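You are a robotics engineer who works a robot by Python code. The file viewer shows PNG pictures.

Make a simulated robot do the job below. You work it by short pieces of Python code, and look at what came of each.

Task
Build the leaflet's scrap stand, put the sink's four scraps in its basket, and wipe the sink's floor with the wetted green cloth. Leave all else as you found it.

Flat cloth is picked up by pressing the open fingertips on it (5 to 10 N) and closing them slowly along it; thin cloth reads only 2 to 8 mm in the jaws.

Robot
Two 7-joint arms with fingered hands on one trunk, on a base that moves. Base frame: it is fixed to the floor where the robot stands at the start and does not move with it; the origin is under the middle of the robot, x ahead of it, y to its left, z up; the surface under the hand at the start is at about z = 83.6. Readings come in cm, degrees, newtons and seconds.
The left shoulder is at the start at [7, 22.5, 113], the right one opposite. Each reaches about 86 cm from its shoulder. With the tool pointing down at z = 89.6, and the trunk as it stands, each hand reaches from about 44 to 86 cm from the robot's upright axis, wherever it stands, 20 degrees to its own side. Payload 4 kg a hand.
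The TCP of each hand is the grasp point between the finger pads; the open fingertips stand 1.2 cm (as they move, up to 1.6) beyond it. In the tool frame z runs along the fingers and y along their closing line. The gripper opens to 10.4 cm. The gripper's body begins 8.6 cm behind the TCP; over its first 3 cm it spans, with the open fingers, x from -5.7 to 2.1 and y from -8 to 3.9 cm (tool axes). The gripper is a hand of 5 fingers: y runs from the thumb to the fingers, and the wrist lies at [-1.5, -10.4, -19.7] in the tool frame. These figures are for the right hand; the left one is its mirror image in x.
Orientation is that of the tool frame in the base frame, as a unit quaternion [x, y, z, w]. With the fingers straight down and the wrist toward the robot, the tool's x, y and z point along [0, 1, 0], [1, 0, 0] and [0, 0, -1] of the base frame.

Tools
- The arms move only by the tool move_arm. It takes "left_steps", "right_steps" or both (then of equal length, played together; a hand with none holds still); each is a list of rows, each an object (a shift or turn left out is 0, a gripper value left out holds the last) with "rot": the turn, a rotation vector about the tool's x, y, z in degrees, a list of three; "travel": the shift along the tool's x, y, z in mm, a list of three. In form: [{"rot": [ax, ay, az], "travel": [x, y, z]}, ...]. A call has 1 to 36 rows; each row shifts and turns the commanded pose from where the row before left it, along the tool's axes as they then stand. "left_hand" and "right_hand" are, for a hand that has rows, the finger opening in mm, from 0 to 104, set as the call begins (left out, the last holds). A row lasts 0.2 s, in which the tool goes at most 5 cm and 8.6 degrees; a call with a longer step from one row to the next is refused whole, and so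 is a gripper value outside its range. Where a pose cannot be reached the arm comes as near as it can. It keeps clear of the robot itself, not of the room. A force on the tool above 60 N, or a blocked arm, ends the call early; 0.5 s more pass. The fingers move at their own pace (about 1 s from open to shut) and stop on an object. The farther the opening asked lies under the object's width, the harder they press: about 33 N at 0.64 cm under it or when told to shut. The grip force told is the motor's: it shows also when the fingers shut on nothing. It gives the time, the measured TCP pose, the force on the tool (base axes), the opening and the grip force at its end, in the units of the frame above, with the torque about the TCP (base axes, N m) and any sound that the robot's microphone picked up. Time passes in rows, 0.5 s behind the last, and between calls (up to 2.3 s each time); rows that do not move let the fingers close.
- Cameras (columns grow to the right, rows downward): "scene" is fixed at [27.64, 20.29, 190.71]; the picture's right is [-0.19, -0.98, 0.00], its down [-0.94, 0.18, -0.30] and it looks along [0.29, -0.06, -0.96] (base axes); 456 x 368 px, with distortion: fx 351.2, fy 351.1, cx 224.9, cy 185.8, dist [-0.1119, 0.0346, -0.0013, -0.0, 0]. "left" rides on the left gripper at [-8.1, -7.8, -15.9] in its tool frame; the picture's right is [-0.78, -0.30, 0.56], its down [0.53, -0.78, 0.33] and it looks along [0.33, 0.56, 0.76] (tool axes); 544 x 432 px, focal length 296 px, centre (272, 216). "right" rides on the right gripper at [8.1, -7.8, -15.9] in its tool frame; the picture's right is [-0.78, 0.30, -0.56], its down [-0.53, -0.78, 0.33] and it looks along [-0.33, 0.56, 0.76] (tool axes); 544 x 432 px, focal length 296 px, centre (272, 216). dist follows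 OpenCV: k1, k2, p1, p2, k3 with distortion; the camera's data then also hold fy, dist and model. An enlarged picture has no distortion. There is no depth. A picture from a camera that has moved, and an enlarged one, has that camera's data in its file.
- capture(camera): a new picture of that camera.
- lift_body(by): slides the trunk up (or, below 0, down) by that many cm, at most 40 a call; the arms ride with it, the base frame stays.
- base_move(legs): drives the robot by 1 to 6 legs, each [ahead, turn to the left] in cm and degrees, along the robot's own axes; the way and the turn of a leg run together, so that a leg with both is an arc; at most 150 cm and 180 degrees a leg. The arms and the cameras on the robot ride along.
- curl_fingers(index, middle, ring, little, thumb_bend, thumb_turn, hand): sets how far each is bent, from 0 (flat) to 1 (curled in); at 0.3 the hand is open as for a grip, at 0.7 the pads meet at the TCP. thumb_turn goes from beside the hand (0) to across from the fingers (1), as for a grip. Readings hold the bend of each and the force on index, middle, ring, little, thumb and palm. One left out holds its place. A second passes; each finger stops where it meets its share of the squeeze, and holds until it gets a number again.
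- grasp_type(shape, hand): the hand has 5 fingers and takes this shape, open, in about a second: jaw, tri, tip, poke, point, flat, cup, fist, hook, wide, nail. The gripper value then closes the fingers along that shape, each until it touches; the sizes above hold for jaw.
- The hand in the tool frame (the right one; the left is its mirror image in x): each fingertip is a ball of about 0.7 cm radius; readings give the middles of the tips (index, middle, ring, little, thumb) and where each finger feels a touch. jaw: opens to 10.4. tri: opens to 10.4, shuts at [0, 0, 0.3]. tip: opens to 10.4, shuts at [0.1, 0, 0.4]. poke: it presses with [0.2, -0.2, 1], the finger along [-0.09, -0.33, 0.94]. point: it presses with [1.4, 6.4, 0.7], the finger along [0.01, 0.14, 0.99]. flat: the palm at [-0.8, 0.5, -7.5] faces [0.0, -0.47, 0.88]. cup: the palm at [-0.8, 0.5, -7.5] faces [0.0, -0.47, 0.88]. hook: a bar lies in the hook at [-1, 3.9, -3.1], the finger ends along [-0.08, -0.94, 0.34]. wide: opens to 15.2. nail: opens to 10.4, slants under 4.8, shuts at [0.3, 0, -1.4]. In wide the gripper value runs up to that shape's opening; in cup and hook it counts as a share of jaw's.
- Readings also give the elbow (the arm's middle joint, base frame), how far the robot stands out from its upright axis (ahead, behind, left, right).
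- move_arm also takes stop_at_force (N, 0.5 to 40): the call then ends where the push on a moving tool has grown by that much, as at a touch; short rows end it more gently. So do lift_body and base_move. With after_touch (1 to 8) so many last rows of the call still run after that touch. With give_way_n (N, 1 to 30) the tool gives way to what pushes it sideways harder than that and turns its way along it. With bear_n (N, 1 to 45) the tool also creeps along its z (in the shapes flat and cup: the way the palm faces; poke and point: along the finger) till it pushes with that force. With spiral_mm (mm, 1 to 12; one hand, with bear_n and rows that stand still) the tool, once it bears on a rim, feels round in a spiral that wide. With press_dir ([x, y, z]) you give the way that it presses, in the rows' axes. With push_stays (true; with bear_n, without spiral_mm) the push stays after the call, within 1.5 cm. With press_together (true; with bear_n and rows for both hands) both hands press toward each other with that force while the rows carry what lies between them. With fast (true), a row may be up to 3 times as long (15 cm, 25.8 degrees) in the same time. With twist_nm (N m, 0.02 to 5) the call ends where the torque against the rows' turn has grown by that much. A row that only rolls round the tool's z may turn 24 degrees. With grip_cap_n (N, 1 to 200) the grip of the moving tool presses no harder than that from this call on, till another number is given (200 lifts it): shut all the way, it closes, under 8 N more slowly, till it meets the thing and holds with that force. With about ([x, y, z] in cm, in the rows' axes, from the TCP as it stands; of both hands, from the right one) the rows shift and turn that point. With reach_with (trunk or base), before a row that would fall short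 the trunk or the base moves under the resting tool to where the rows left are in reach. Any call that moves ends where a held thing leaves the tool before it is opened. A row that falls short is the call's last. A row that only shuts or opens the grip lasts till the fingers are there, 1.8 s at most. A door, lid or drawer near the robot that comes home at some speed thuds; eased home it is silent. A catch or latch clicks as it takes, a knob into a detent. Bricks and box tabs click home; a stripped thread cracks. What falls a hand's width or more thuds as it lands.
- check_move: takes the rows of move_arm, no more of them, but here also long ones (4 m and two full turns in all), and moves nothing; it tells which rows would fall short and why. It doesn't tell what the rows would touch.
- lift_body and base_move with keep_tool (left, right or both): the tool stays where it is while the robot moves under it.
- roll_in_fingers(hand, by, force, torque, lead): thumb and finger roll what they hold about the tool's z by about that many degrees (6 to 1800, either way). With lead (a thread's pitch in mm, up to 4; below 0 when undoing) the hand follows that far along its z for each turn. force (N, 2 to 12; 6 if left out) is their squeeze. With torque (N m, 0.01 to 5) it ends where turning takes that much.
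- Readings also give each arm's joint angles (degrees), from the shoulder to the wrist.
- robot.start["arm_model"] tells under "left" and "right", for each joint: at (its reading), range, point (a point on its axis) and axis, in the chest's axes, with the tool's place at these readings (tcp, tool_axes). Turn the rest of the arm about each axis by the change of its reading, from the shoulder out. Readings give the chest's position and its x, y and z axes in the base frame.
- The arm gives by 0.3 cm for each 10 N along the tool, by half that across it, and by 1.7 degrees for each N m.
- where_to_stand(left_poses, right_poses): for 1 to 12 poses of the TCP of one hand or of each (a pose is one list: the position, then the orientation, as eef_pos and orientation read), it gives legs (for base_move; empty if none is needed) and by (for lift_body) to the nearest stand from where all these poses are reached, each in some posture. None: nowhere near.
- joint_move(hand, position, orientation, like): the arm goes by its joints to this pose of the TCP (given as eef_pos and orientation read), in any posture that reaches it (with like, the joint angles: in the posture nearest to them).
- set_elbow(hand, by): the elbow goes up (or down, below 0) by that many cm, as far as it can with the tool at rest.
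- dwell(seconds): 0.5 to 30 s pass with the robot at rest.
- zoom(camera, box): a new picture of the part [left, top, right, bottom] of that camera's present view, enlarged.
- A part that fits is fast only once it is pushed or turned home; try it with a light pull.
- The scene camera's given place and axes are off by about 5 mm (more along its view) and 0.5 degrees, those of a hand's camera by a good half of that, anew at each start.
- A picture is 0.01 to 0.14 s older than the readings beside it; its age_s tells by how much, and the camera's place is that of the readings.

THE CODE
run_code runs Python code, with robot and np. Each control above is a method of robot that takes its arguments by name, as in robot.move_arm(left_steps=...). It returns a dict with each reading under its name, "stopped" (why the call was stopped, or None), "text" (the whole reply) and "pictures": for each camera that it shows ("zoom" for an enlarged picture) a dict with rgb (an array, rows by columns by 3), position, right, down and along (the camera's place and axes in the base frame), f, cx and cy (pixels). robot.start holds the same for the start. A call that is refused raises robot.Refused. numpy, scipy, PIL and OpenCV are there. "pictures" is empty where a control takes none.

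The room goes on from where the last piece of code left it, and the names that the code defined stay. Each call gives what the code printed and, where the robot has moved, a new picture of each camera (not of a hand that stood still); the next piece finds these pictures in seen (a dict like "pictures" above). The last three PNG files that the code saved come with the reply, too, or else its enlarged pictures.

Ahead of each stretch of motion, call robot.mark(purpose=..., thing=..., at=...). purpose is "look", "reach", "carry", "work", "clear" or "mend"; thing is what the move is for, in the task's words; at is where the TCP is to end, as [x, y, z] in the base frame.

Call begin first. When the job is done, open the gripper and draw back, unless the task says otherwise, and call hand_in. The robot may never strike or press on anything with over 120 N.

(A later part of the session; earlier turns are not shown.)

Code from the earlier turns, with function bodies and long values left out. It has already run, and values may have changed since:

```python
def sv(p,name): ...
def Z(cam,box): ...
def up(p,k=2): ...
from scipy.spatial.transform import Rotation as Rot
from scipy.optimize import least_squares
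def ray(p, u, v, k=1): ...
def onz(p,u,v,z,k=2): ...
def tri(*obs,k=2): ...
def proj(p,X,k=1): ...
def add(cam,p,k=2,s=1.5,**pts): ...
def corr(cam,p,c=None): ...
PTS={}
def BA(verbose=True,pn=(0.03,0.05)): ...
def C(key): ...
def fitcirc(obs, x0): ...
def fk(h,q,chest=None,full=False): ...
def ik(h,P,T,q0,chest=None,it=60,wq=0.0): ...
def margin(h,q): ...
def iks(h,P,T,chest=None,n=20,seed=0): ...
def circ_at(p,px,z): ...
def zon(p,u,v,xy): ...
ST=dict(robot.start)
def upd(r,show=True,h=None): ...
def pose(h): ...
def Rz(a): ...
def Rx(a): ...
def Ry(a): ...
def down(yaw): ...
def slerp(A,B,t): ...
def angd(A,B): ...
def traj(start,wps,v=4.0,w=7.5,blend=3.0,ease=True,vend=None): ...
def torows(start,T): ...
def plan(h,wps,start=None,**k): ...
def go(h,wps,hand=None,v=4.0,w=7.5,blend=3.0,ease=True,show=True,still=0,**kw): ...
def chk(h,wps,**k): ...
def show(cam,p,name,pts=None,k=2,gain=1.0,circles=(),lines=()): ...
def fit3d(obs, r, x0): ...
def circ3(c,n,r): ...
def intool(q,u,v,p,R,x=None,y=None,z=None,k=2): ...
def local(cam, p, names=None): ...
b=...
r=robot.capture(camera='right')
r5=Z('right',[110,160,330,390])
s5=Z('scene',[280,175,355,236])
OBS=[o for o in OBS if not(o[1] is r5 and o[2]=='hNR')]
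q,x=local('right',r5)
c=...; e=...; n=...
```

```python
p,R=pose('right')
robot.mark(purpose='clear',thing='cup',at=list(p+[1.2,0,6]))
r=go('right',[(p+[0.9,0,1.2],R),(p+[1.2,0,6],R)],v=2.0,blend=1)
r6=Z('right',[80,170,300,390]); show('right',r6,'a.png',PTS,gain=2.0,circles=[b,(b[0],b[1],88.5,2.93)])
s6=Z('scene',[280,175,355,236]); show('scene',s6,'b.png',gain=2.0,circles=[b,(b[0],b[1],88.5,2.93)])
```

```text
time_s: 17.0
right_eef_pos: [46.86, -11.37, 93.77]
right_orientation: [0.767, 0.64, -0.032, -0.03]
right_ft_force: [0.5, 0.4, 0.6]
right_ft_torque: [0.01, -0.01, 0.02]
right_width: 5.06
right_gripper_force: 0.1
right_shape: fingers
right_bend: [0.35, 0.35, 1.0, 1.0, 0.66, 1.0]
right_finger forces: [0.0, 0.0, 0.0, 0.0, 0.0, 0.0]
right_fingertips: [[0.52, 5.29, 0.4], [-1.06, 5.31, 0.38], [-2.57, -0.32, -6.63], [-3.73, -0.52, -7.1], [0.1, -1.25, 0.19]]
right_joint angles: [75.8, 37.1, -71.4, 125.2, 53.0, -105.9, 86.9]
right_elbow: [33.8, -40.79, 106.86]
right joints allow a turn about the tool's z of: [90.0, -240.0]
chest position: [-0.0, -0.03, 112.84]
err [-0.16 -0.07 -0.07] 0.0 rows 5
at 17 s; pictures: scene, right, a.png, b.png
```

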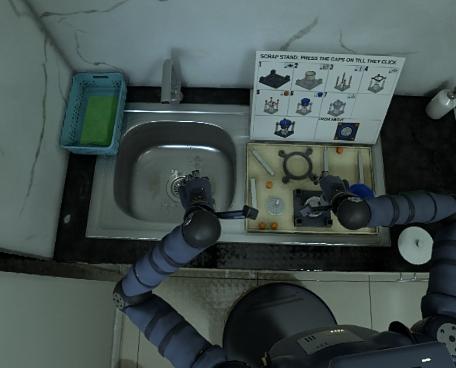

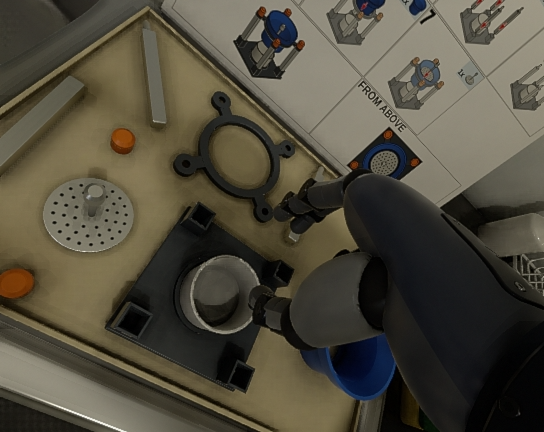

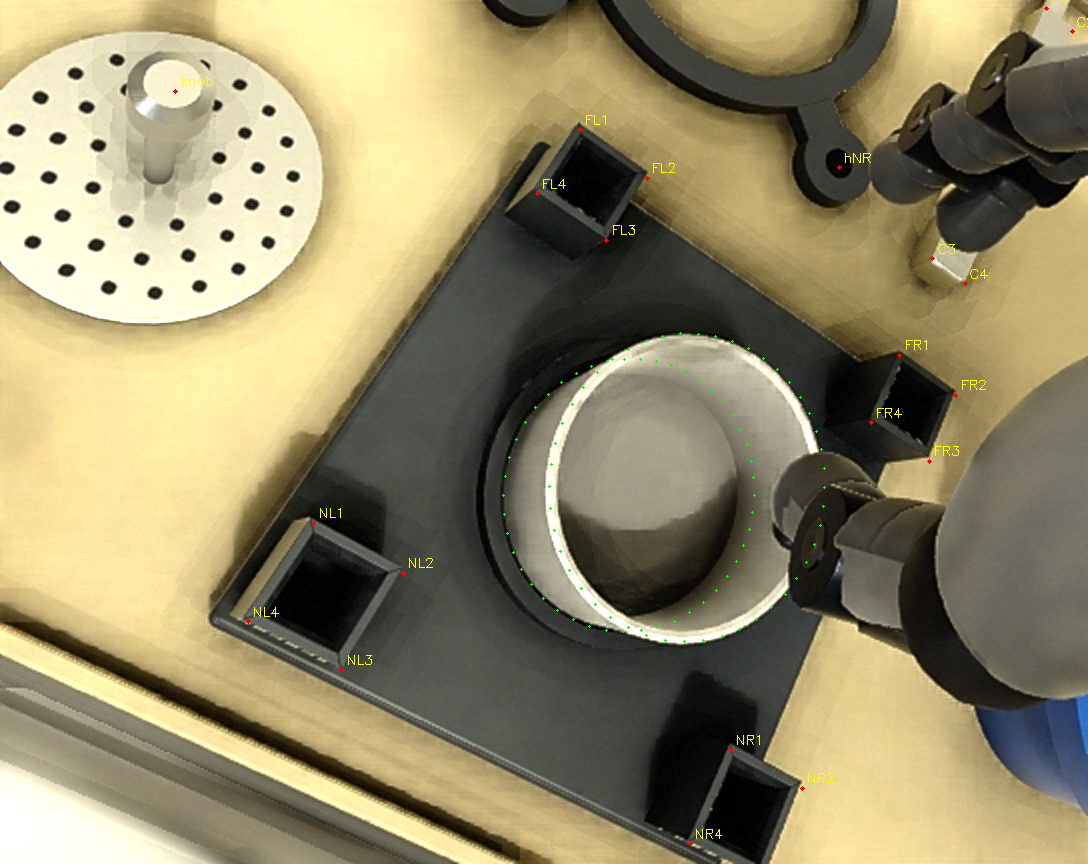

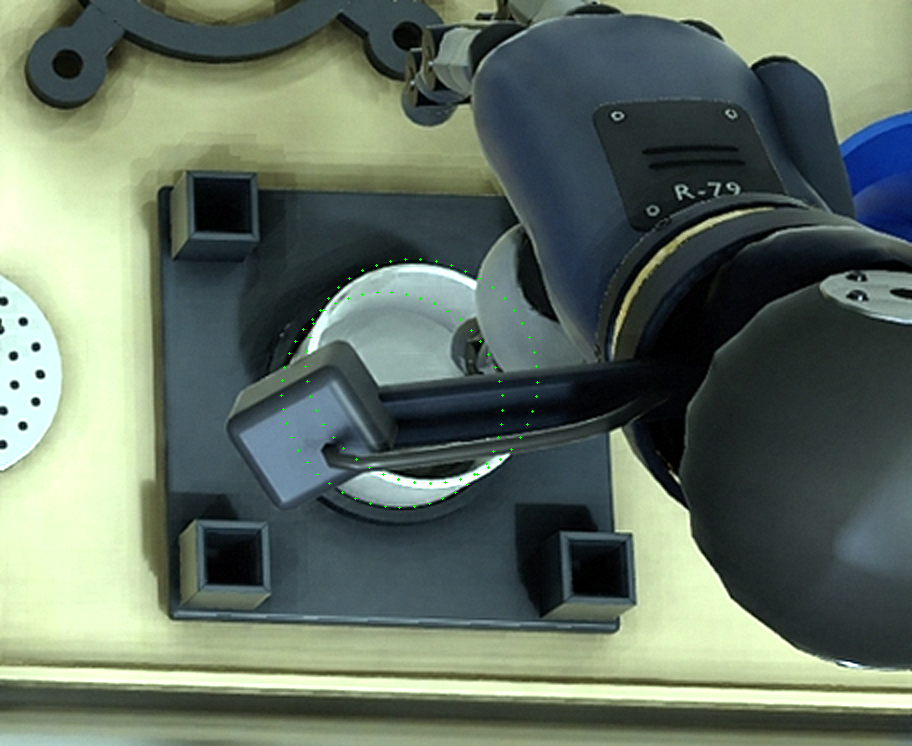

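```python
add('right',r6,FL1=(580,123),FL2=(647,173),FL3=(606,235),FL4=(537,187),NL1=(308,517),NL2=(401,568),NL3=(338,665),NL4=(243,615),NR2=(803,783),NR1=(730,743),NR4=(686,838),hNR=(839,162),FR1=(900,352),FR2=(956,392),FR3=(929,457),FR4=(871,419),knob=(172,84))
sd=BA(pn=(0.07,0.15))
q,x=local('right',r6); print(x)
c,n,e=fit3d([(q,[(545,487),(558,420),(592,370),(635,343),(685,333),(740,343),(790,383),(815,430),(560,565),(610,622),(680,646),(740,634),(785,598)]),(corr('scene',s6),[(410,263),(345,285),(315,325),(465,277),(420,490),(370,477),(480,473),(505,456)])],2.93,[46,-11,88.5,0,-4]); print(c,n,e,np.degrees(np.arccos(n[2])),'bottom',c-3.55*n,b)
SOCK={k:np.mean([PTS[k+str(i)] for i in (1,2,3,4)],0) for k in ('FL','FR','NR','NL')}; print(SOCK,np.mean(list(SOCK.values()),0))
```

```text
scene [-0.01  0.34 -0.47 -0.27 -0.05  0.3 ] sd [0.27 0.31 0.34 0.16 0.15 0.15]
left [-0.06  0.11  0.09 -0.01 -0.   -0.02] sd [0.18 0.16 0.17 0.19 0.2  0.19]
right [-0.07 -0.45  0.12  0.25 -0.16  0.18] sd [0.08 0.1  0.16 0.14 0.13 0.14]
rms 1.3700326909486151 worst [('right', 'ti1', array([-2.9, -4.7])), ('right', 'NR3', array([0. , 4.6])), ('right', 'cap2', array([ 1.4, -3.2])), ('right', 'tt1', array([1.3, 2.7])), ('scene', 'cap1', array([0.5, 2.7]))]
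[ 0.02  0.06  0.05 -0.08 -0.04 -0.1 ]
[ 46.13 -10.83  88.86] [0.01 0.01 1.  ] 3.9814061780808516 0.8943729261576877 bottom [ 46.08 -10.86  85.31] [ 46.32 -10.98  85.36   2.88]
{'FL': array([51.82, -7.51, 87.19]), 'FR': array([ 49.69, -16.49,  87.19]), 'NR': array([ 40.73, -14.38,  87.19]), 'NL': array([42.83, -5.38, 87.19])} [ 46.27 -10.94  87.19]
at 17 s; pictures: none, as the robot has not moved
```

```python
SC=np.mean(list(SOCK.values()),0)
ex=(SOCK['FL']+SOCK['FR']-SOCK['NL']-SOCK['NR']); ex/=np.linalg.norm(ex); UP=np.array([0,0,1.]); ey=np.cross(UP,ex); print(ex,np.degrees(np.arctan2(ex[1],ex[0])))
for k in ['A1','A2','A3','A4','B1','B2','C1','C2','C3','C4','D1','D2','D3']: print(k,PTS[k])
PB=[onz(C('lB'),u,v,PTS['B1'][2]) for u,v in [(886,718),(941,702)]]
def post(sh,dirv):
    d=np.array(dirv,float);d[2]=0;d/=np.linalg.norm(d); return dict(sh=np.array(sh)-[0,0,.6],d=d)
POST={'A':post((PTS['A1']+PTS['A2'])/2,PTS['A1']+PTS['A2']-PTS['A3']-PTS['A4']),'C':post((PTS['C1']+PTS['C2'])/2,PTS['C1']+PTS['C2']-PTS['C3']-PTS['C4']),
      'D':post((PTS['D1']+PTS['D2'])/2,PTS['D1']-PTS['D3']),'B':post((PB[0]+PB[1])/2,PB[0]+PB[1]-PTS['B1']-PTS['B2'])}
print(POST)
def frame(h,d,zperp,a,s):
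    # d: post direction (to pin); zperp: approach direction square to the post; s=+1 pin on the index side
    a=np.radians(a); z=np.cos(a)*zperp-np.sin(a)*d; xi=s*(np.cos(a)*d+np.sin(a)*zperp)
    x=xi if h=='right' else -xi
    return np.stack([x,np.cross(z,x),z],1)
LEAF0=np.array([63.15,-37.9,85.0]); ln=np.cross(np.array([72.94,2.84,84.57])-[63.08,-38.13,85.0],np.array([77.9,-41.77,110.75])-[63.08,-38.13,85.0]); ln/=np.linalg.norm(ln); ln*=np.sign(ln[2]); print(ln)
def leafgap(h,P,R):
    m=1 if h=='right' else -1
    pts={'wrist':((-1.5,-10.4,-19.7),4.2),'cam':((8.1,-7.8,-15.9),2.6),'palm7':((-5.8,1,-7),0),'palm5':((-5.5,3,-4.5),0),'palm12':((-5.8,-3,-12.9),0)}
    return {k:round(float((P+R@(np.array(v)*[m,1,1])-LEAF0)@ln-r),1) for k,(v,r) in pts.items()}
for nme,h in [('C','right'),('D','right'),('A','left'),('B','left')]:
    po=POST[nme]
    for a in (15,20,25):
        R=frame(h,po['d'],-UP,a,-1); P=po['sh']-3.5*po['d']+[0,0,0.5]
        s_=iks(h,P,R,n=8); print(nme,a,P,leafgap(h,P,R),s_[0] if s_ else None)
robot.mark(purpose='reach',thing='post',at=list(POST['C']['sh']-3.5*POST['C']['d']+[0,0,0.5]))
r=upd(robot.grasp_type(shape='tip',hand='right'),h='right')
```

```text
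[ 0.97 -0.23  0.  ] -13.317394933222282
A1 [68.77  2.33 85.28]
A2 [68.26  3.38 85.28]
A3 [59.83 -2.   85.28]
A4 [59.31 -0.99 85.29]
B1 [59.45  5.87 85.29]
B2 [59.27  4.67 85.28]
C1 [ 64.01 -19.82  85.29]
C2 [ 63.72 -20.94  85.28]
C3 [ 54.4  -17.4   85.28]
C4 [ 54.1  -18.56  85.28]
D1 [ 60.72 -30.86  85.28]
D2 [ 60.44 -32.01  85.29]
D3 [ 51.14 -28.42  85.28]
{'A': {'sh': array([68.51,  2.86, 84.68]), 'd': array([0.9 , 0.44, 0.  ])}, 'C': {'sh': array([ 63.87, -20.38,  84.68]), 'd': array([ 0.97, -0.24,  0.  ])}, 'D': {'sh': array([ 60.58, -31.44,  84.68]), 'd': array([ 0.97, -0.25,  0.  ])}, 'B': {'sh': array([49.56,  6.76, 84.69]), 'd': array([-0.99,  0.15,  0.  ])}}
[-0.84  0.21  0.51]
C 15 [ 60.47 -19.53  85.18] {'wrist': 5.8, 'cam': 15.6, 'palm7': 2.4, 'palm5': 2.0, 'palm12': 4.0} [  56.99   21.51  -25.58   54.72   74.33 -100.08  -55.03]
C 20 [ 60.47 -19.53  85.18] {'wrist': 4.1, 'cam': 14.4, 'palm7': 1.7, 'palm5': 1.5, 'palm12': 2.8} [  60.54   20.25  -27.86   46.6    76.74 -101.69  -55.97]
C 25 [ 60.47 -19.53  85.18] {'wrist': 2.4, 'cam': 13.2, 'palm7': 1.0, 'palm5': 1.1, 'palm12': 1.6} [  93.34   21.21 -137.87   36.69   -4.51   80.13  104.72]
D 15 [ 57.19 -30.57  85.18] {'wrist': 6.3, 'cam': 16.1, 'palm7': 2.9, 'palm5': 2.5, 'palm12': 4.5} [ 102.93   39.39 -141.34   56.78  -11.73   69.46   94.7 ]
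D 20 [ 57.19 -30.57  85.18] {'wrist': 4.6, 'cam': 14.9, 'palm7': 2.2, 'palm5': 2.0, 'palm12': 3.3} [  99.5    36.26 -141.16   49.08   -9.07   76.8    95.81]
D 25 [ 57.19 -30.57  85.18] {'wrist': 2.9, 'cam': 13.7, 'palm7': 1.5, 'palm5': 1.5, 'palm12': 2.1} [  95.37   32.71 -141.01   39.89   -6.35   84.89   97.06]
A 15 [65.37  1.33 85.18] {'wrist': 13.0, 'cam': 19.4, 'palm7': 3.6, 'palm5': 1.9, 'palm12': 7.7} [ 67.55   7.12 -48.25  42.8   80.55 -76.09 -36.77]
A 20 [65.37  1.33 85.18] {'wrist': 11.7, 'cam': 18.5, 'palm7': 2.9, 'palm5': 1.4, 'palm12': 6.6} [ 70.11   4.46 -47.97  33.36  84.72 -78.26 -40.39]
A 25 [65.37  1.33 85.18] {'wrist': 10.2, 'cam': 17.5, 'palm7': 2.3, 'palm5': 1.0, 'palm12': 5.6} [ 74.6   -0.49 -47.34  17.69  88.61 -80.84 -47.07]
B 15 [53.02  6.23 85.19] {'wrist': 27.8, 'cam': 20.2, 'palm7': 26.8, 'palm5': 24.9, 'palm12': 30.7} [  93.13    8.94 -109.71   93.7    70.63 -104.1   171.31]
B 20 [53.02  6.23 85.19] {'wrist': 28.8, 'cam': 21.6, 'palm7': 26.8, 'palm5': 24.8, 'palm12': 31.0} [ 23.28 -22.27 -26.34  97.   124.22 113.73 -89.28]
B 25 [53.02  6.23 85.19] {'wrist': 29.7, 'cam': 23.0, 'palm7': 26.8, 'palm5': 24.7, 'palm12': 31.3} [ 21.56 -19.28 -29.68  99.91 126.14 112.22 -84.58]
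time_s: 17.9
right_eef_pos: [46.89, -11.39, 93.76]
right_orientation: [0.767, 0.64, -0.03, -0.028]
right_ft_force: [0.2, -0.8, 0.5]
right_ft_torque: [0.01, -0.01, -0.05]
right_width: 9.49
right_gripper_force: 0.0
right_shape: tip
right_bend: [0.32, 0.92, 0.96, 0.98, 0.34, 0.98]
right_finger forces: [0.0, 0.0, 0.0, 0.0, 0.1, 0.0]
right_fingertips: [[0.07, 5.71, 0.3], [-0.92, -0.42, -4.47], [-2.49, -0.65, -5.73], [-3.61, -0.81, -6.41], [0.06, -5.78, 0.23]]
right_joint angles: [75.8, 37.1, -71.4, 125.1, 53.0, -105.9, 86.9]
right_elbow: [33.8, -40.79, 106.86]
chest position: [0.01, -0.04, 112.84]
at 18 s; pictures: scene, right
```

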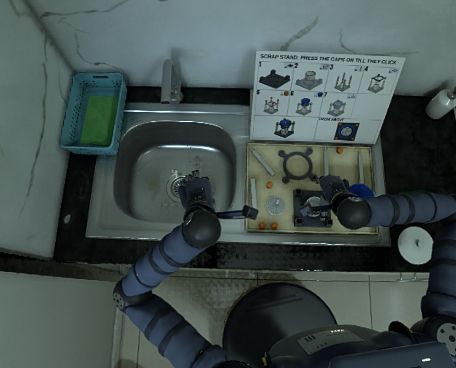

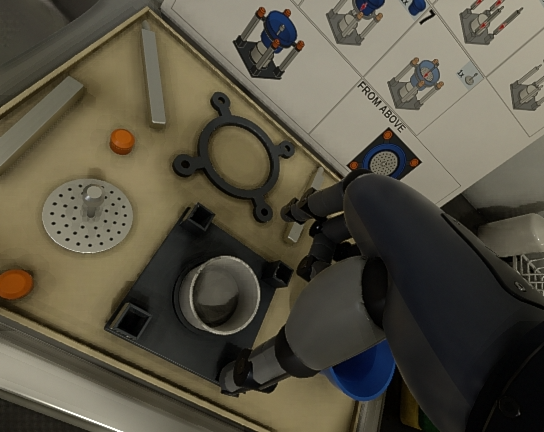

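```python
def simpath(h,wps,q0=None,start=None):
    q=np.array(ST[h+'_joint angles'] if q0 is None else q0,float); T=traj(pose(h) if start is None else start,wps,v=2,w=5); out=[]
    for P,R in T:
        q,e=ik(h,P,R,q,ST['chest position']); out.append((q.copy(),e))
    Q=np.array([o[0] for o in out]); print('min',Q.min(0),'max',Q.max(0),'end',Q[-1],'maxerr',max(o[1] for o in out)); return Q
AT=18
def pickpose(h,po,a=AT,s=-1,back=3.5):
    R=frame(h,po['d'],-UP,a,s); tipc=po['sh']-back*po['d']+[0,0,0.2]; return tipc-R@np.array([0,0,0.38]),R
def inspose(h,sock,zdir,a=AT,s=-1,L=6.6,above=1.0):
    R=frame(h,UP,zdir,a,s); return SOCK[sock]+[0,0,L+above]-R@np.array([0,0,0.38]),R
P,R=pickpose('right',POST['C']); Pi,Ri=inspose('right','FL',ex)
p0,R0=pose('right')
w1=[(P+[-3,0,6],slerp(R0,R,0.8)),(P+[-0.3,0,2.5],R)]
w2=[(P,R),(P+[-1,0,5],R),((P+Pi)/2*[1,1,0]+[0,0,98],slerp(R,Ri,0.55)),(Pi+[0,0,1.5],Ri),(Pi,Ri),(Pi-[0,0,3],Ri)]
simpath('right',w1+w2); r=chk('right',w1+w2)
```

```text
min [  49.01   31.52  -77.18   52.24  -12.24 -102.78  -53.34] max [ 75.39  51.12 -60.79 136.31 106.74 -60.4   83.39] end [ 49.01  43.69 -77.18 133.08 -12.24 -62.18  -5.12] maxerr 0.0025754979816614474
every row is in reach
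right fingertips at the last pose, as now bent (base frame): [[53.0, -2.1, 91.7], [47.4, -6.8, 94.2], [47.0, -7.1, 96.0], [46.7, -7.1, 97.2], [50.2, -13.3, 91.9]]
at 20 s; pictures: scene
```

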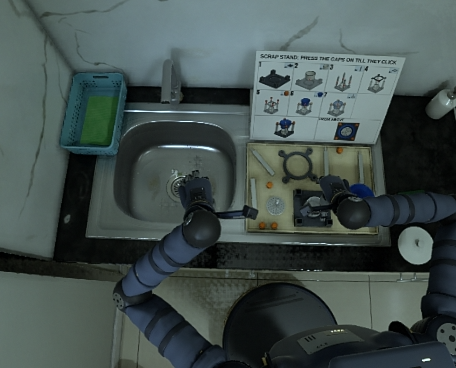

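```python
CMD={'left':pose('left'),'right':pose('right')}
def brief(r,h):
    g=lambda k:r.get(h+'_'+k)
    print(f"t={r.get('time_s')} {h} pos={g('eef_pos')} F={g('mean force') or g('ft_force')} T={g('ft_torque')} w={g('width')} gf={g('gripper_force')} ff={g('finger forces')} q={g('joint angles')} elbow={g('elbow')} chest={r.get('chest position')}")
    if g('touch'): print('  tips',g('fingertips'),'touch',g('touch'))
    for l in r['text'].split('\n'):
        if not l.startswith(('left_','right_','time_s','chest','stands out','trunk travel','robot x','left joints allow','right joints allow')): print('  >>',l)
def after(r,h,target=None):
    upd(r,False); p,R=pose(h)
    if target is not None and not r['stopped'] and np.linalg.norm(p-target[0])<0.6 and angd(R,target[1])<1.5:
        CMD[h]=(0.65*np.array(target[0])+0.35*p,slerp(target[1],R,0.35))
    else: CMD[h]=(p,R)
def go(h,wps,hand=None,v=4.0,w=7.5,blend=3.0,ease=True,still=0,**kw):
    rows=plan(h,wps,start=CMD[h],v=v,w=w,blend=blend,ease=ease)+[{'travel':[0,0,0]}]*still
    a={h+'_steps':rows}
    if hand is not None: a[h+'_hand']=hand
    r=robot.move_arm(**a,**kw); after(r,h,(np.array(wps[-1][0],float),wps[-1][1])); brief(r,h)
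    p,R=pose(h); print('  err',p-np.array(wps[-1][0]),round(angd(R,wps[-1][1]),2),'rows',len(rows))
    return r
def grip(h,mm,n=1,**kw):
    r=robot.move_arm(**{h+'_steps':[{'travel':[0,0,0]}]*n,h+'_hand':mm},**kw); upd(r,False); brief(r,h); return r
r=go('right',w1,hand=30)
r7=Z('right',[170,150,370,350]); show('right',r7,'a.png',PTS,gain=1.6,lines=[[POST['C']['sh']+[0,0,.6],POST['C']['sh']+[0,0,.6]-10*POST['C']['d']]])
```

```text
t=25.4 right pos=[60.38, -19.45, 87.68] F=[-0.7, 0.5, -0.2] T=[0.0, 0.02, 0.02] w=2.86 gf=0.2 ff=[0.0, 0.0, 0.0, 0.1, 0.1, 0.0] q=[70.3, 31.1, -59.7, 52.2, 105.2, -88.7, -53.1] elbow=[34.92, -38.19, 104.34] chest=[0.09, -0.04, 113.06]
  err [ 0.1   0.11 -0.07] 0.29 rows 14
at 25 s; pictures: scene, right, a.png
```

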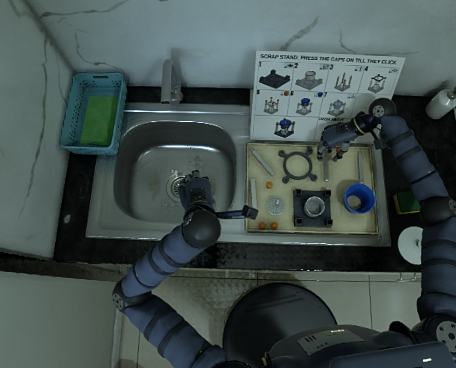

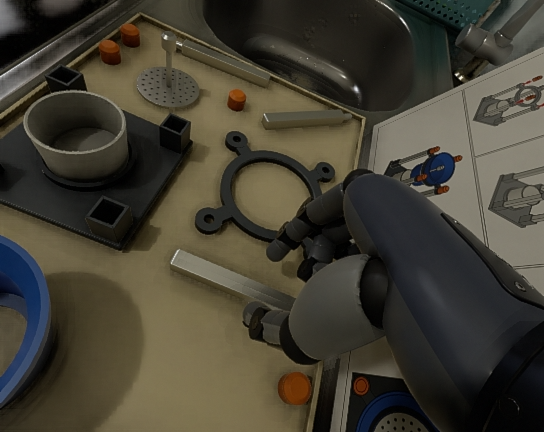

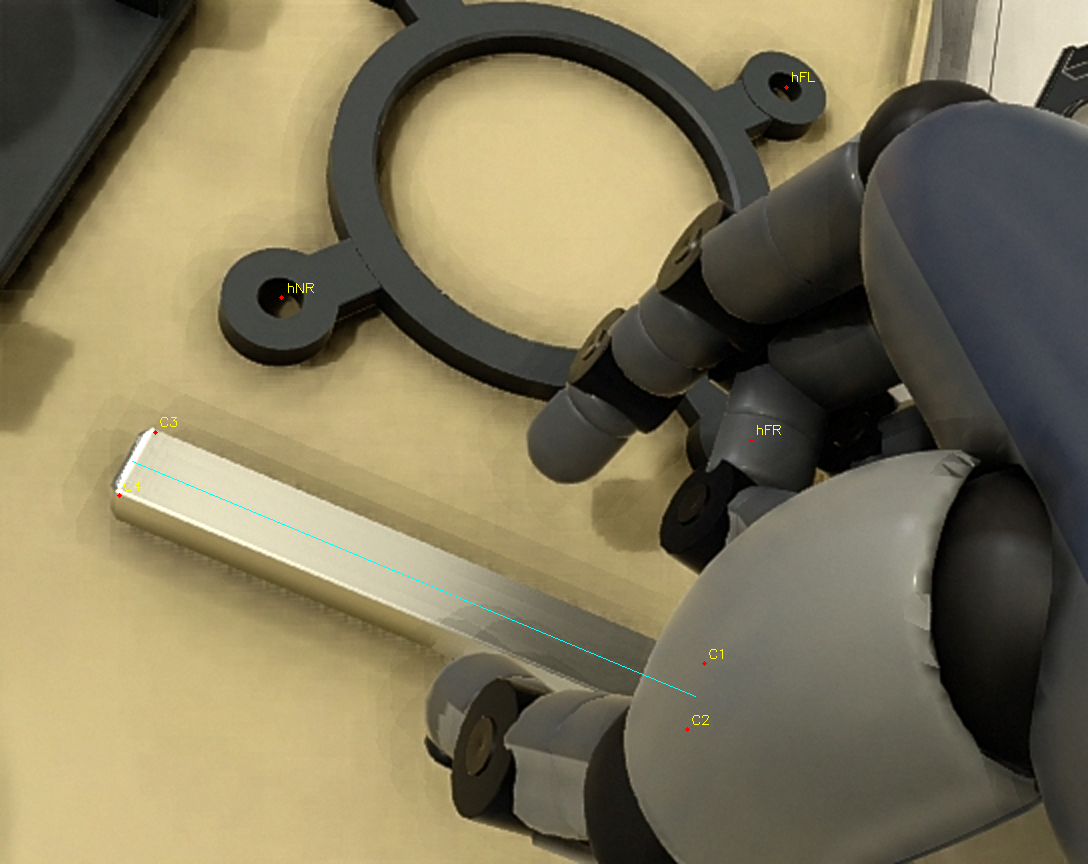

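```python
r7b=Z('right',[0,50,260,256]); show('right',r7b,'a.png',PTS,gain=2,circles=[(SC[0],SC[1],88.6,2.93),(SC[0],SC[1],85.5,3.28)])
print(ST['right_fingertips'])
```

```text
[[0.03, 2.23, 0.32], [-0.92, -0.4, -4.64], [-2.45, -0.68, -5.6], [-3.59, -0.82, -6.21], [0.01, -2.4, 0.33]]
at 25 s; pictures: a.png
```

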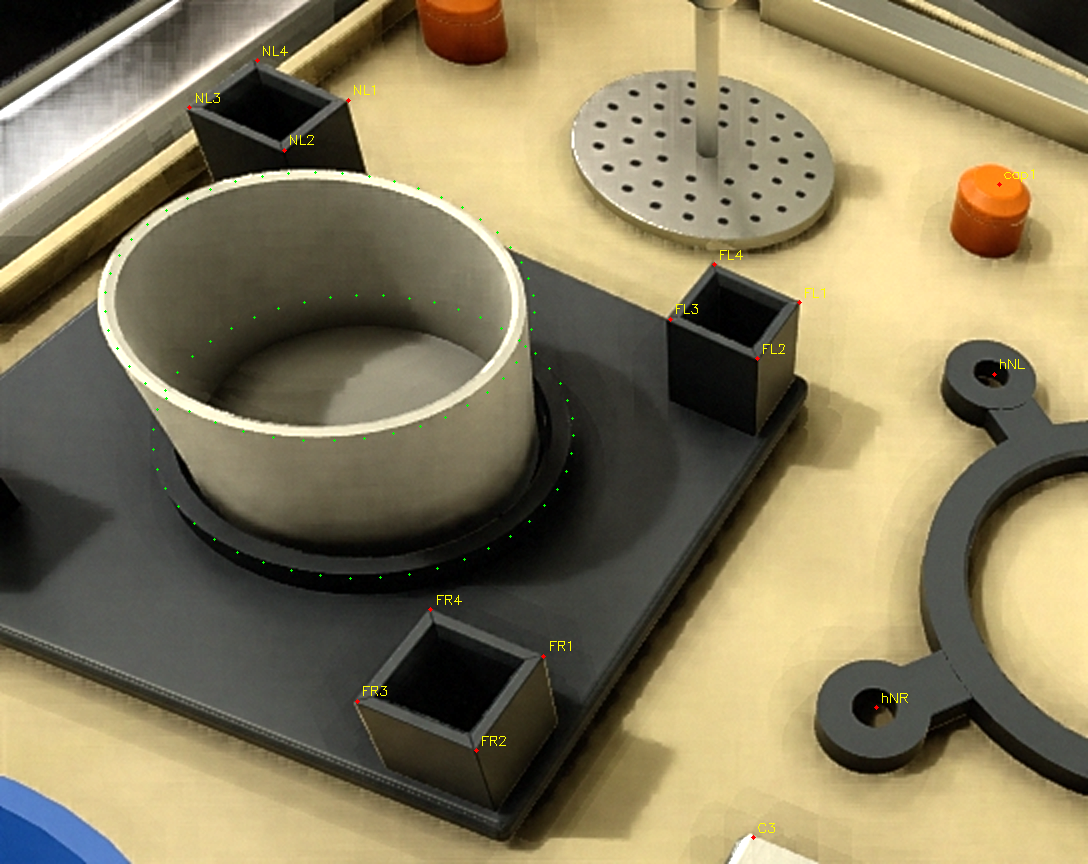

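```python
add('right',r7b,FR1=(543,657),FR2=(475,748),FR3=(356,702),FR4=(430,609),FL1=(799,301),FL2=(757,357),FL3=(668,317),FL4=(715,264),NL1=(347,99),NL2=(283,149),NL3=(188,105),NL4=(256,60),hNR=(875,707),hNL=(991,373),cap1=(994,179))
add('right',r7,hFL=(785,86),C3=(153,429),C4=(118,493))
sd=BA(pn=(0.07,0.15))
r=go('right',[(P,R)],v=1.0,stop_at_force=4)
r=grip('right',0,grip_cap_n=20)
r8=Z('right',[150,150,350,350]); show('right',r8,'a.png',PTS,gain=1.6)
```

```text
scene [-0.12  0.38 -0.31 -0.25  0.03  0.3 ] sd [0.26 0.31 0.32 0.15 0.14 0.14]
left [-0.03  0.1   0.06 -0.03 -0.01 -0.03] sd [0.17 0.16 0.15 0.19 0.2  0.19]
right [-0.07 -0.47  0.11  0.21 -0.15  0.18] sd [0.07 0.09 0.1  0.12 0.11 0.13]
rms 1.35711378538367 worst [('right', 'ti1', array([-2.7, -4.4])), ('right', 'NR3', array([0.1, 4.4])), ('right', 'cap2', array([ 1.4, -3.7])), ('scene', 'cap1', array([1.3, 3.6])), ('right', 'tt1', array([1.5, 2.9]))]
t=27.2 right pos=[60.46, -19.55, 85.42] F=[-0.1, -0.6, 0.2] T=[-0.02, 0.0, -0.02] w=2.89 gf=0.1 ff=[0.0, 0.0, 0.1, 0.0, 0.6, 0.0] q=[69.5, 30.5, -61.9, 50.1, 106.1, -86.6, -55.7] elbow=[34.58, -37.71, 103.8] chest=[0.08, -0.03, 113.09]
  tips [[0.03, 2.23, 0.32], [-0.92, -0.4, -4.64], [-2.45, -0.68, -5.6], [-3.59, -0.82, -6.21], [0.01, -2.4, 0.33]] touch [None, None, None, None, [-0.56, -2.5, 1.12]]
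  >> stopped in row 4 (right hand): the force on the tool changed by as much as was asked; the commanded pose now lies on the row's line, as far along as the tool got
  err [-0.12  0.01  0.17] 0.15 rows 4
t=28.4 right pos=[60.48, -19.56, 85.44] F=[-0.02, -0.33, 1.47] T=[0.0, -0.02, -0.02] w=0.19 gf=11.2 ff=[10.8, 0.0, 0.1, 0.1, 11.1, 0.1] q=[69.5, 30.5, -61.9, 50.0, 106.1, -86.7, -55.7] elbow=[34.58, -37.71, 103.8] chest=[0.09, -0.03, 113.09]
  tips [[0.11, 0.66, 0.43], [-0.9, -0.33, -4.85], [-2.43, -0.66, -5.76], [-3.56, -0.83, -6.26], [0.01, -1.46, 0.29]] touch [[0.06, 0.19, 0.48], None, None, None, [0.01, -1.03, 0.37]]
at 28 s; pictures: scene, right, a.png
```

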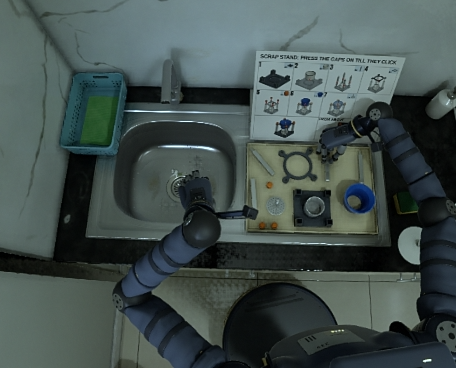

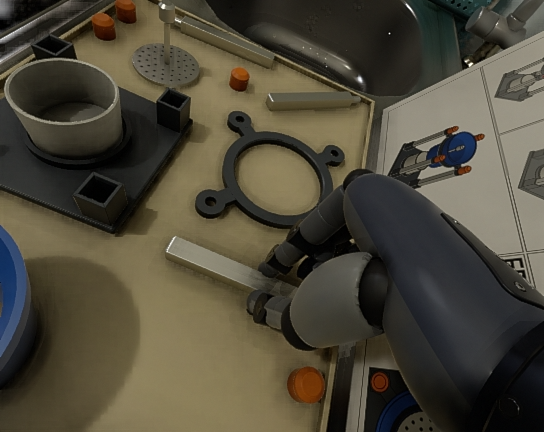

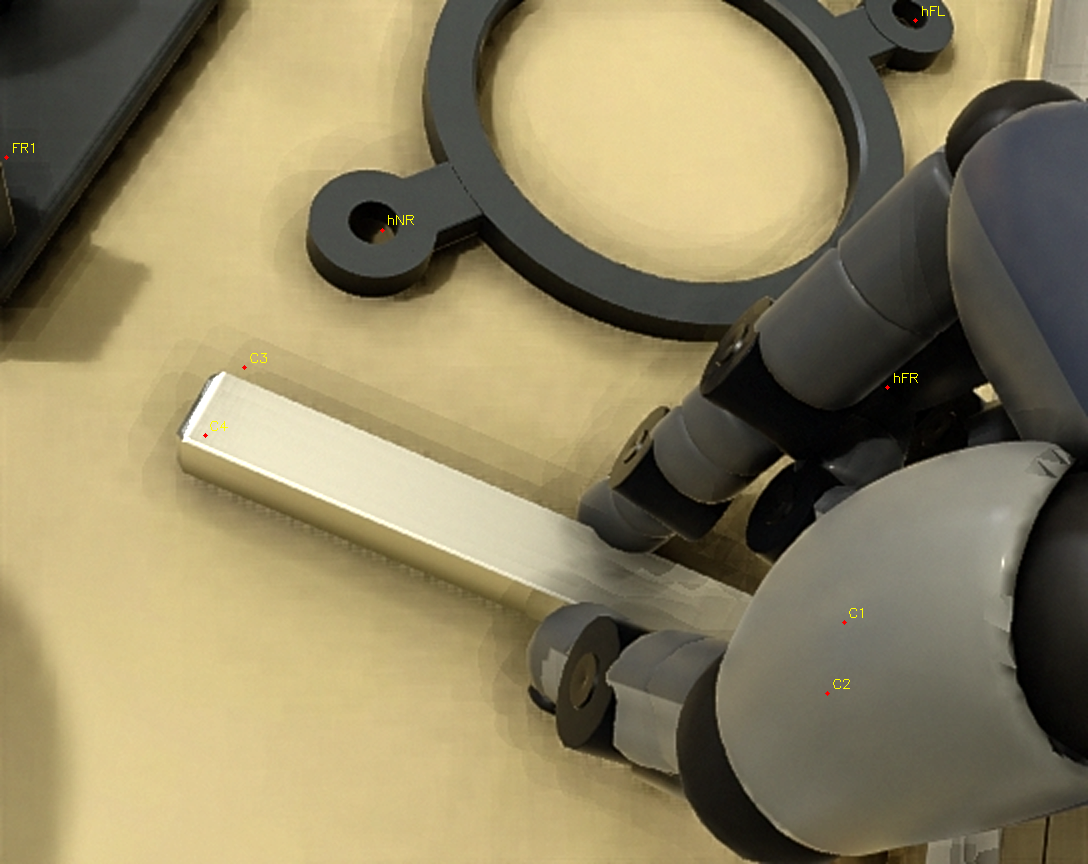

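```python
def held(h,po,yc):
    p,R=pose(h); e=R.T@(po['sh']-10.1*po['d']-p); d=R.T@po['d']; e[1]=yc; return e,d   # foot centre and direction in the tool
E,Dt=held('right',POST['C'],-0.42); print(E,Dt)
Pi=SOCK['FL']+[0,0,1.2]-Ri@E
p,R=CMD['right']
w2=[(p+[-0.8,0,5],R),((p+Pi)/2*[1,1,0]+[0,0,98.5],slerp(R,Ri,0.55)),(Pi+[0,0,2],Ri),(Pi,Ri)]
robot.mark(purpose='carry',thing='post',at=list(Pi-[0,0,3.3]))
r=go('right',w2,v=3.5,w=7)
def postlines(h,E,Dt,Yt=np.array([0,1.,0]),pr=None):
    p,R=pose(h) if pr is None else pr; a=np.cross(Yt,Dt);a/=np.linalg.norm(a);b_=np.cross(Dt,a)
    cs=[E+0.6*(i*a+j*b_) for i,j in [(1,1),(1,-1),(-1,-1),(-1,1)]]
    return [[p+R@c,p+R@(c+10.1*Dt)] for c in cs]+[[p+R@c for c in cs+cs[:1]]]
def zoomat(cam,X,half,pic=None):
    pic=pic or robot.capture(camera=cam)['pictures'][cam]; u,v=proj(corr(cam,pic),X)[0]; H,W=pic['rgb'].shape[:2]; hv=half*H/W
    u=np.clip(u,half,W-half);v=np.clip(v,hv,H-hv); return Z(cam,[int(u-half),int(v-hv),int(u+half),int(v+hv)])
r9=zoomat('right',SOCK['FL']+[0,0,2.5],95); show('right',r9,'a.png',PTS,gain=1.8,lines=postlines('right',E,Dt))
s9=zoomat('scene',SOCK['FL']+[0,0,5],38); show('scene',s9,'b.png',PTS,gain=1.8,lines=postlines('right',E,Dt))
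```

```text
[ 6.05 -0.42  2.77] [-0.95 -0.   -0.31]
t=32.1 right pos=[51.27, -6.82, 95.06] F=[-0.4, 0.1, -0.1] T=[0.02, 0.0, 0.06] w=0.54 gf=8.8 ff=[8.6, 0.0, 0.0, 0.0, 8.7, 0.1] q=[51.3, 42.1, -74.6, 135.3, -7.1, -66.0, -7.9] elbow=[27.37, -43.41, 97.61] chest=[0.01, -0.0, 113.25]
  tips [[0.14, 0.82, 0.45], [-0.93, -0.27, -5.8], [-2.5, -0.4, -6.64], [-3.62, -0.5, -7.11], [0.0, -1.25, 0.34]] touch [[0.11, 0.41, 0.37], None, None, None, [-0.08, -0.77, 0.26]]
  err [0.1  0.11 0.06] 0.22 rows 16
at 32 s; pictures: scene, right, a.png, b.png
```

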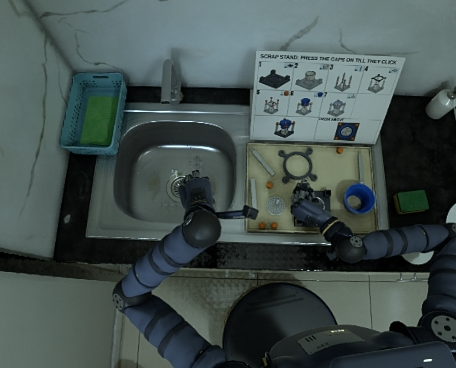

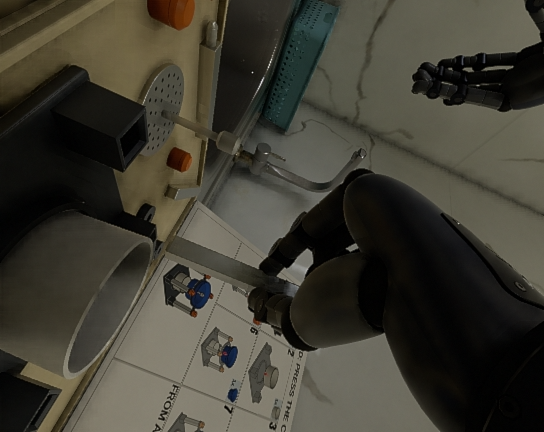

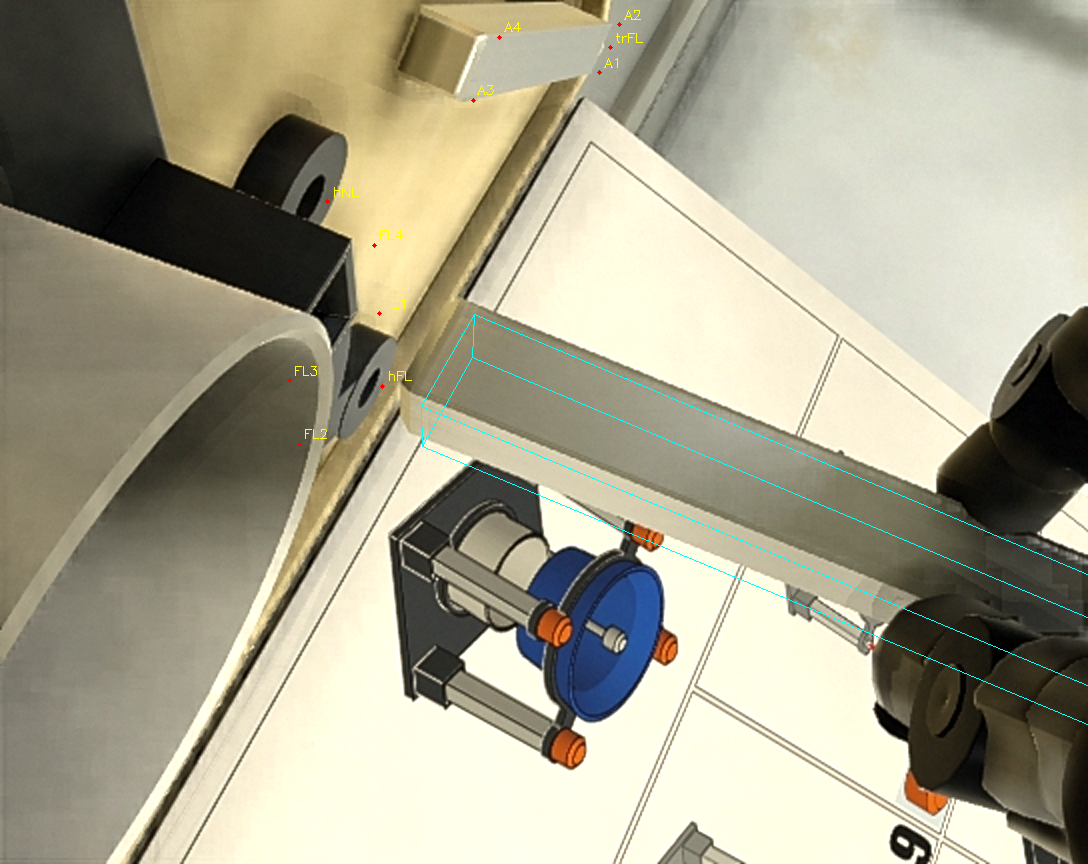

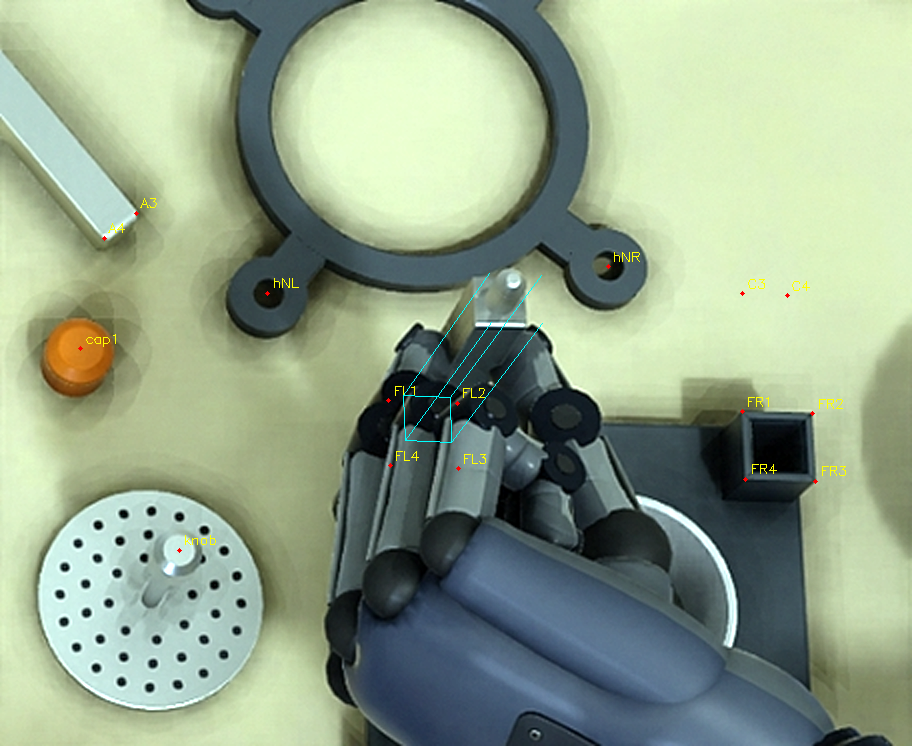

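```python
r9b=Z('right',[20,40,220,200]); show('right',r9b,'a.png',PTS,gain=2.2)
r9c=Z('right',[120,190,210,262]); show('right',r9c,'b.png',gain=2.2)
```

```text
at 32 s; pictures: a.png, b.png
```

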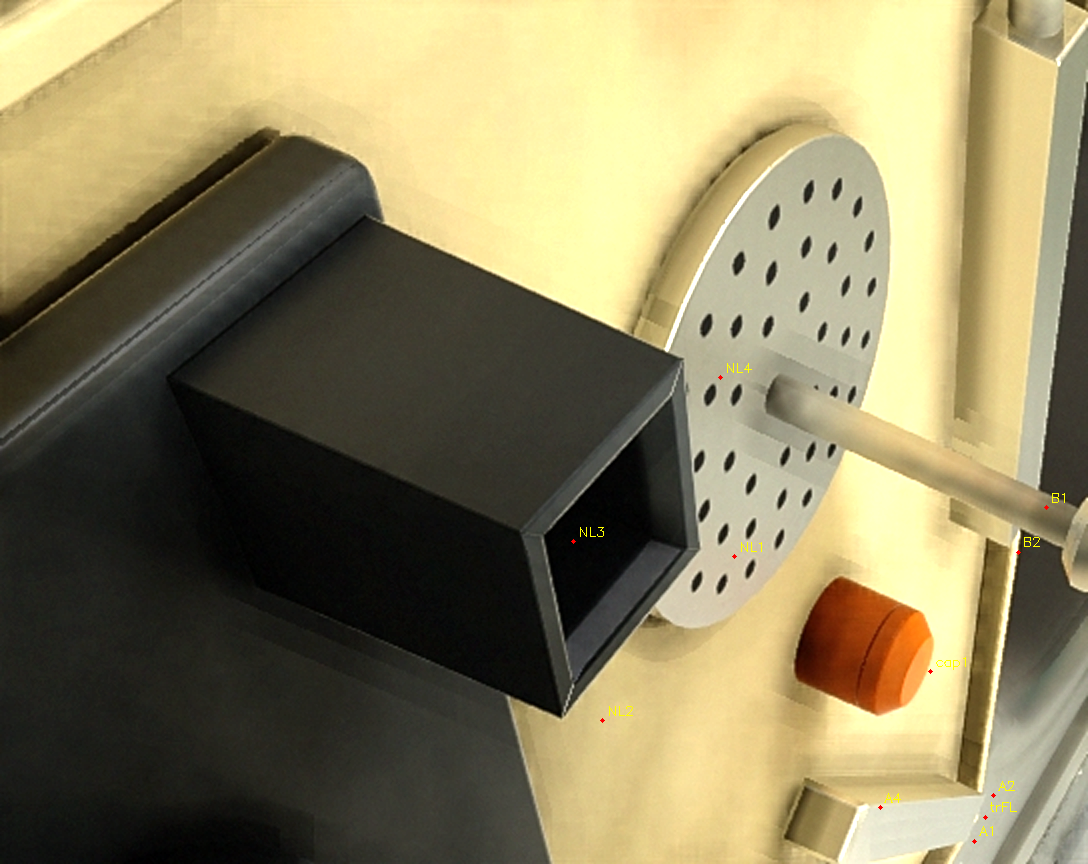

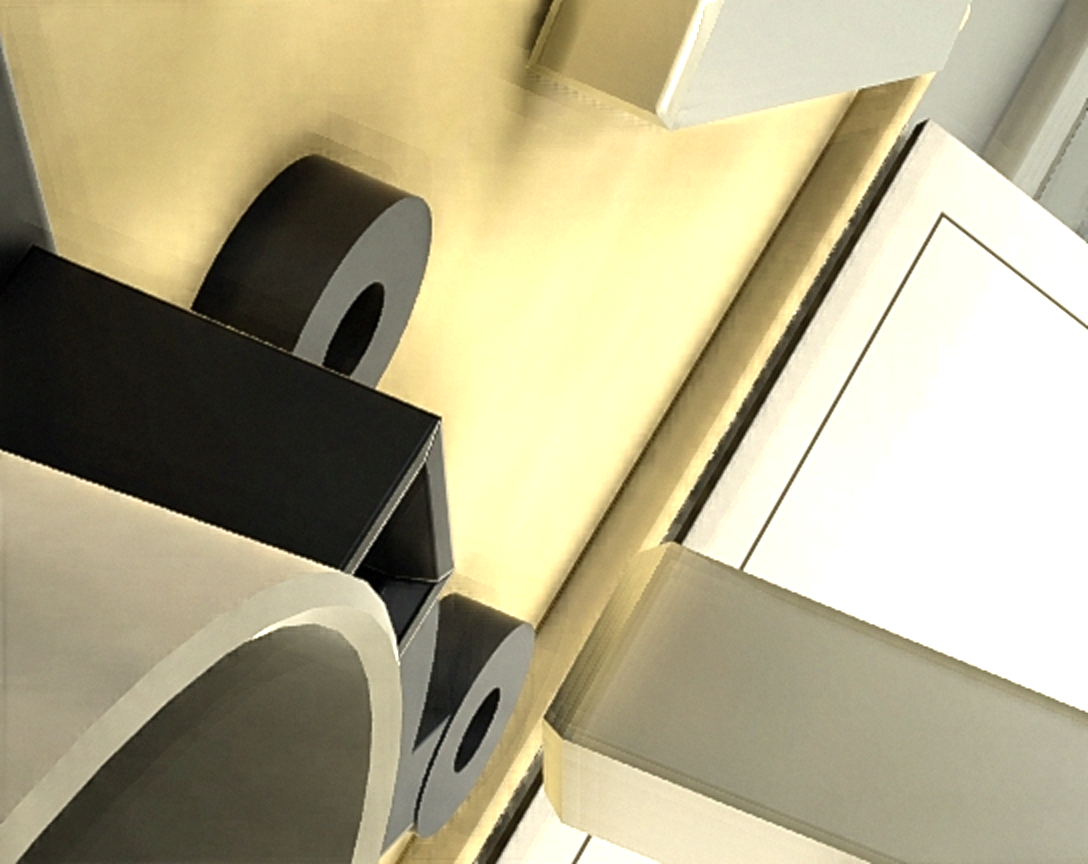

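```python
add('right',r9b,NL4=(683,359),NL3=(522,533),NL2=(561,716),NL1=(699,547),cap1=(917,667),s=2)
add('right',r9c,FL4=(441,417),FL1=(454,574),hNL=(354,333),hFL=(477,730),A3=(673,127),s=3)
sd=BA(pn=(0.08,0.15))
def sockets():
    global SOCK,SC,ex,ey
    SOCK={k:np.mean([PTS[k+str(i)] for i in (1,2,3,4)],0) for k in ('FL','FR','NR','NL')}; SC=np.mean(list(SOCK.values()),0)
    ex=(SOCK['FL']+SOCK['FR']-SOCK['NL']-SOCK['NR']);ex[2]=0; ex/=np.linalg.norm(ex); ey=np.cross(UP,ex)
sockets(); print(SOCK)
def fitpost(pts,edges,x0,contacts=None):
    # pose: foot centre(3), small rotation(3) from upright & square to the base. pts: (pic,(i,j,h),(u,v),sigma); edges: (pic,(i,j),(u,v),sigma); i along ex, j along ey
    B=np.stack([ex,ey,UP],1)
    def f(x):
        Rp=B@Rot.from_rotvec(np.radians(x[3:6])).as_matrix(); r=[]
        for q,(i,j,hh),uv,s in pts: r+=list((proj(q,x[:3]+Rp@np.array([.6*i,.6*j,hh]),2)[0]-uv)/s)
        for q,(i,j),uv,s in edges:
            a,b_=proj(q,[x[:3]+Rp@np.array([.6*i,.6*j,hh]) for hh in (0,6)],2); t=(b_-a)/np.linalg.norm(b_-a); d=np.array(uv)-a; r.append((d[0]*t[1]-d[1]*t[0])/s)
        r+=list(x[3:6]/3)+list((x[:3]-x0)/0.5)
        return r
    s=least_squares(f,np.r_[x0,0,0,0]); sdv=np.sqrt(np.diag(np.linalg.inv(s.jac.T@s.jac)))
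    print('foot',s.x[:3],'rot(ex,ey,up)',s.x[3:],'sd',sdv,'res',np.round(s.fun[:-6],1)); return s.x[:3],B@Rot.from_rotvec(np.radians(s.x[3:6])).as_matrix()
q9,x=local('right',r9);q9c,_=local('right',r9c);qs=corr('scene',s9); print(x)
foot,Rp=fitpost([(q9c,(-1,1,.15),(677,542),5),(q9c,(-1,-1,.15),(560,738),5),(q9c,(1,-1,.15),(563,822),5),(qs,(-1,1,10.1),(475,327),2),(qs,(-1,-1,10.1),(526,328),2),(qs,(1,1,10.1),(474,277),2),(qs,(1,-1,10.1),(526,277),2)],
  [(q9,(-1,1),(937,492),2),(q9,(1,-1),(860,640),3),(q9c,(-1,1),(1087,712),3),(q9c,(-1,-1),(830,860),4)],SOCK['FL']+[0,0,1.2])
d=SOCK['FL']-foot; print('to socket ex,ey,z',d@ex,d@ey,d[2])
```

```text
scene [-0.1   0.44 -0.2  -0.26  0.05  0.2 ] sd [0.25 0.3  0.31 0.15 0.14 0.12]
left [ 0.04  0.11  0.09 -0.07  0.01 -0.05] sd [0.17 0.16 0.16 0.19 0.2  0.19]
right [-0.07 -0.39  0.24  0.26 -0.19  0.1 ] sd [0.06 0.06 0.07 0.11 0.09 0.1 ]
rms 1.5455778555174318 worst [('right', 'ti1', array([-1.8, -6.9])), ('right', 'FL4', array([-1.1,  5.8])), ('right', 'NR3', array([0.1, 4.3])), ('scene', 'cap1', array([1.1, 3.7])), ('right', 'cap2', array([ 1.4, -3.5]))]
{'FL': array([51.82, -7.57, 87.06]), 'FR': array([ 49.71, -16.56,  87.06]), 'NR': array([ 40.74, -14.46,  87.06]), 'NL': array([42.83, -5.46, 87.06])}
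[ 0.03 -0.03  0.06  0.06 -0.01  0.04]
foot [51.66 -7.32 88.22] rot(ex,ey,up) [-1.15  1.2  -0.91] sd [0.18 0.03 0.03 0.42 0.95 0.96] res [-1.1  0.5  0.2  0.6 -1.   1.6  1.  -1.2  1.3 -0.6  1.  -0.3  0.7  0.7  1.3 -7.1  1.  -2.5]
to socket ex,ey,z 0.2086723930077899 -0.20253741730086083 -1.1530680839948673
at 32 s; pictures: none, as the robot has not moved
```

```python
def insert(h,foot,Rp,sock,shift,frac=0.7,depth=2.4,F=3.0,v=0.35):
    p,R=CMD[h]; B=np.stack([ex,ey,UP],1); dR=slerp(np.eye(3),B@Rp.T,frac)
    p2=foot+dR@(p-foot)+shift; R2=dR@R; dz=foot[2]-SOCK[sock][2]
    return go(h,[(p2-[0,0,max(dz-0.5,0)],R2),(p2-[0,0,dz+depth],R2)],v=v,w=1.0,blend=0.2,ease=False,stop_at_force=F)
robot.mark(purpose='work',thing='post',at=list(CMD['right'][0]-[0,0,3.2]))
z0=pose('right')[0][2]
r=insert('right',foot,Rp,'FL',0.1*ex-0.27*ey); print('went',z0-pose('right')[0][2])
r10=Z('right',[90,150,280,300]); show('right',r10,'a.png',PTS,gain=2.0)
```

```text
t=34.7 right pos=[51.29, -7.17, 91.69] F=[-0.7, -0.4, 1.6] T=[0.03, 0.02, 0.07] w=0.54 gf=9.4 ff=[8.6, 0.0, 0.1, 0.1, 8.6, 0.1] q=[46.0, 43.5, -76.0, 132.6, -15.0, -60.5, -5.3] elbow=[25.35, -43.96, 95.9] chest=[0.0, -0.0, 113.25]
  tips [[0.14, 0.82, 0.45], [-0.93, -0.27, -5.8], [-2.5, -0.4, -6.64], [-3.62, -0.5, -7.11], [-0.04, -1.43, 0.29]] touch [[0.14, 0.48, 0.39], None, None, None, [-0.08, -0.79, 0.27]]
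  err [0.17 0.08 0.23] 0.44 rows 11
went 3.3700000000000045
at 35 s; pictures: scene, right, a.png
```

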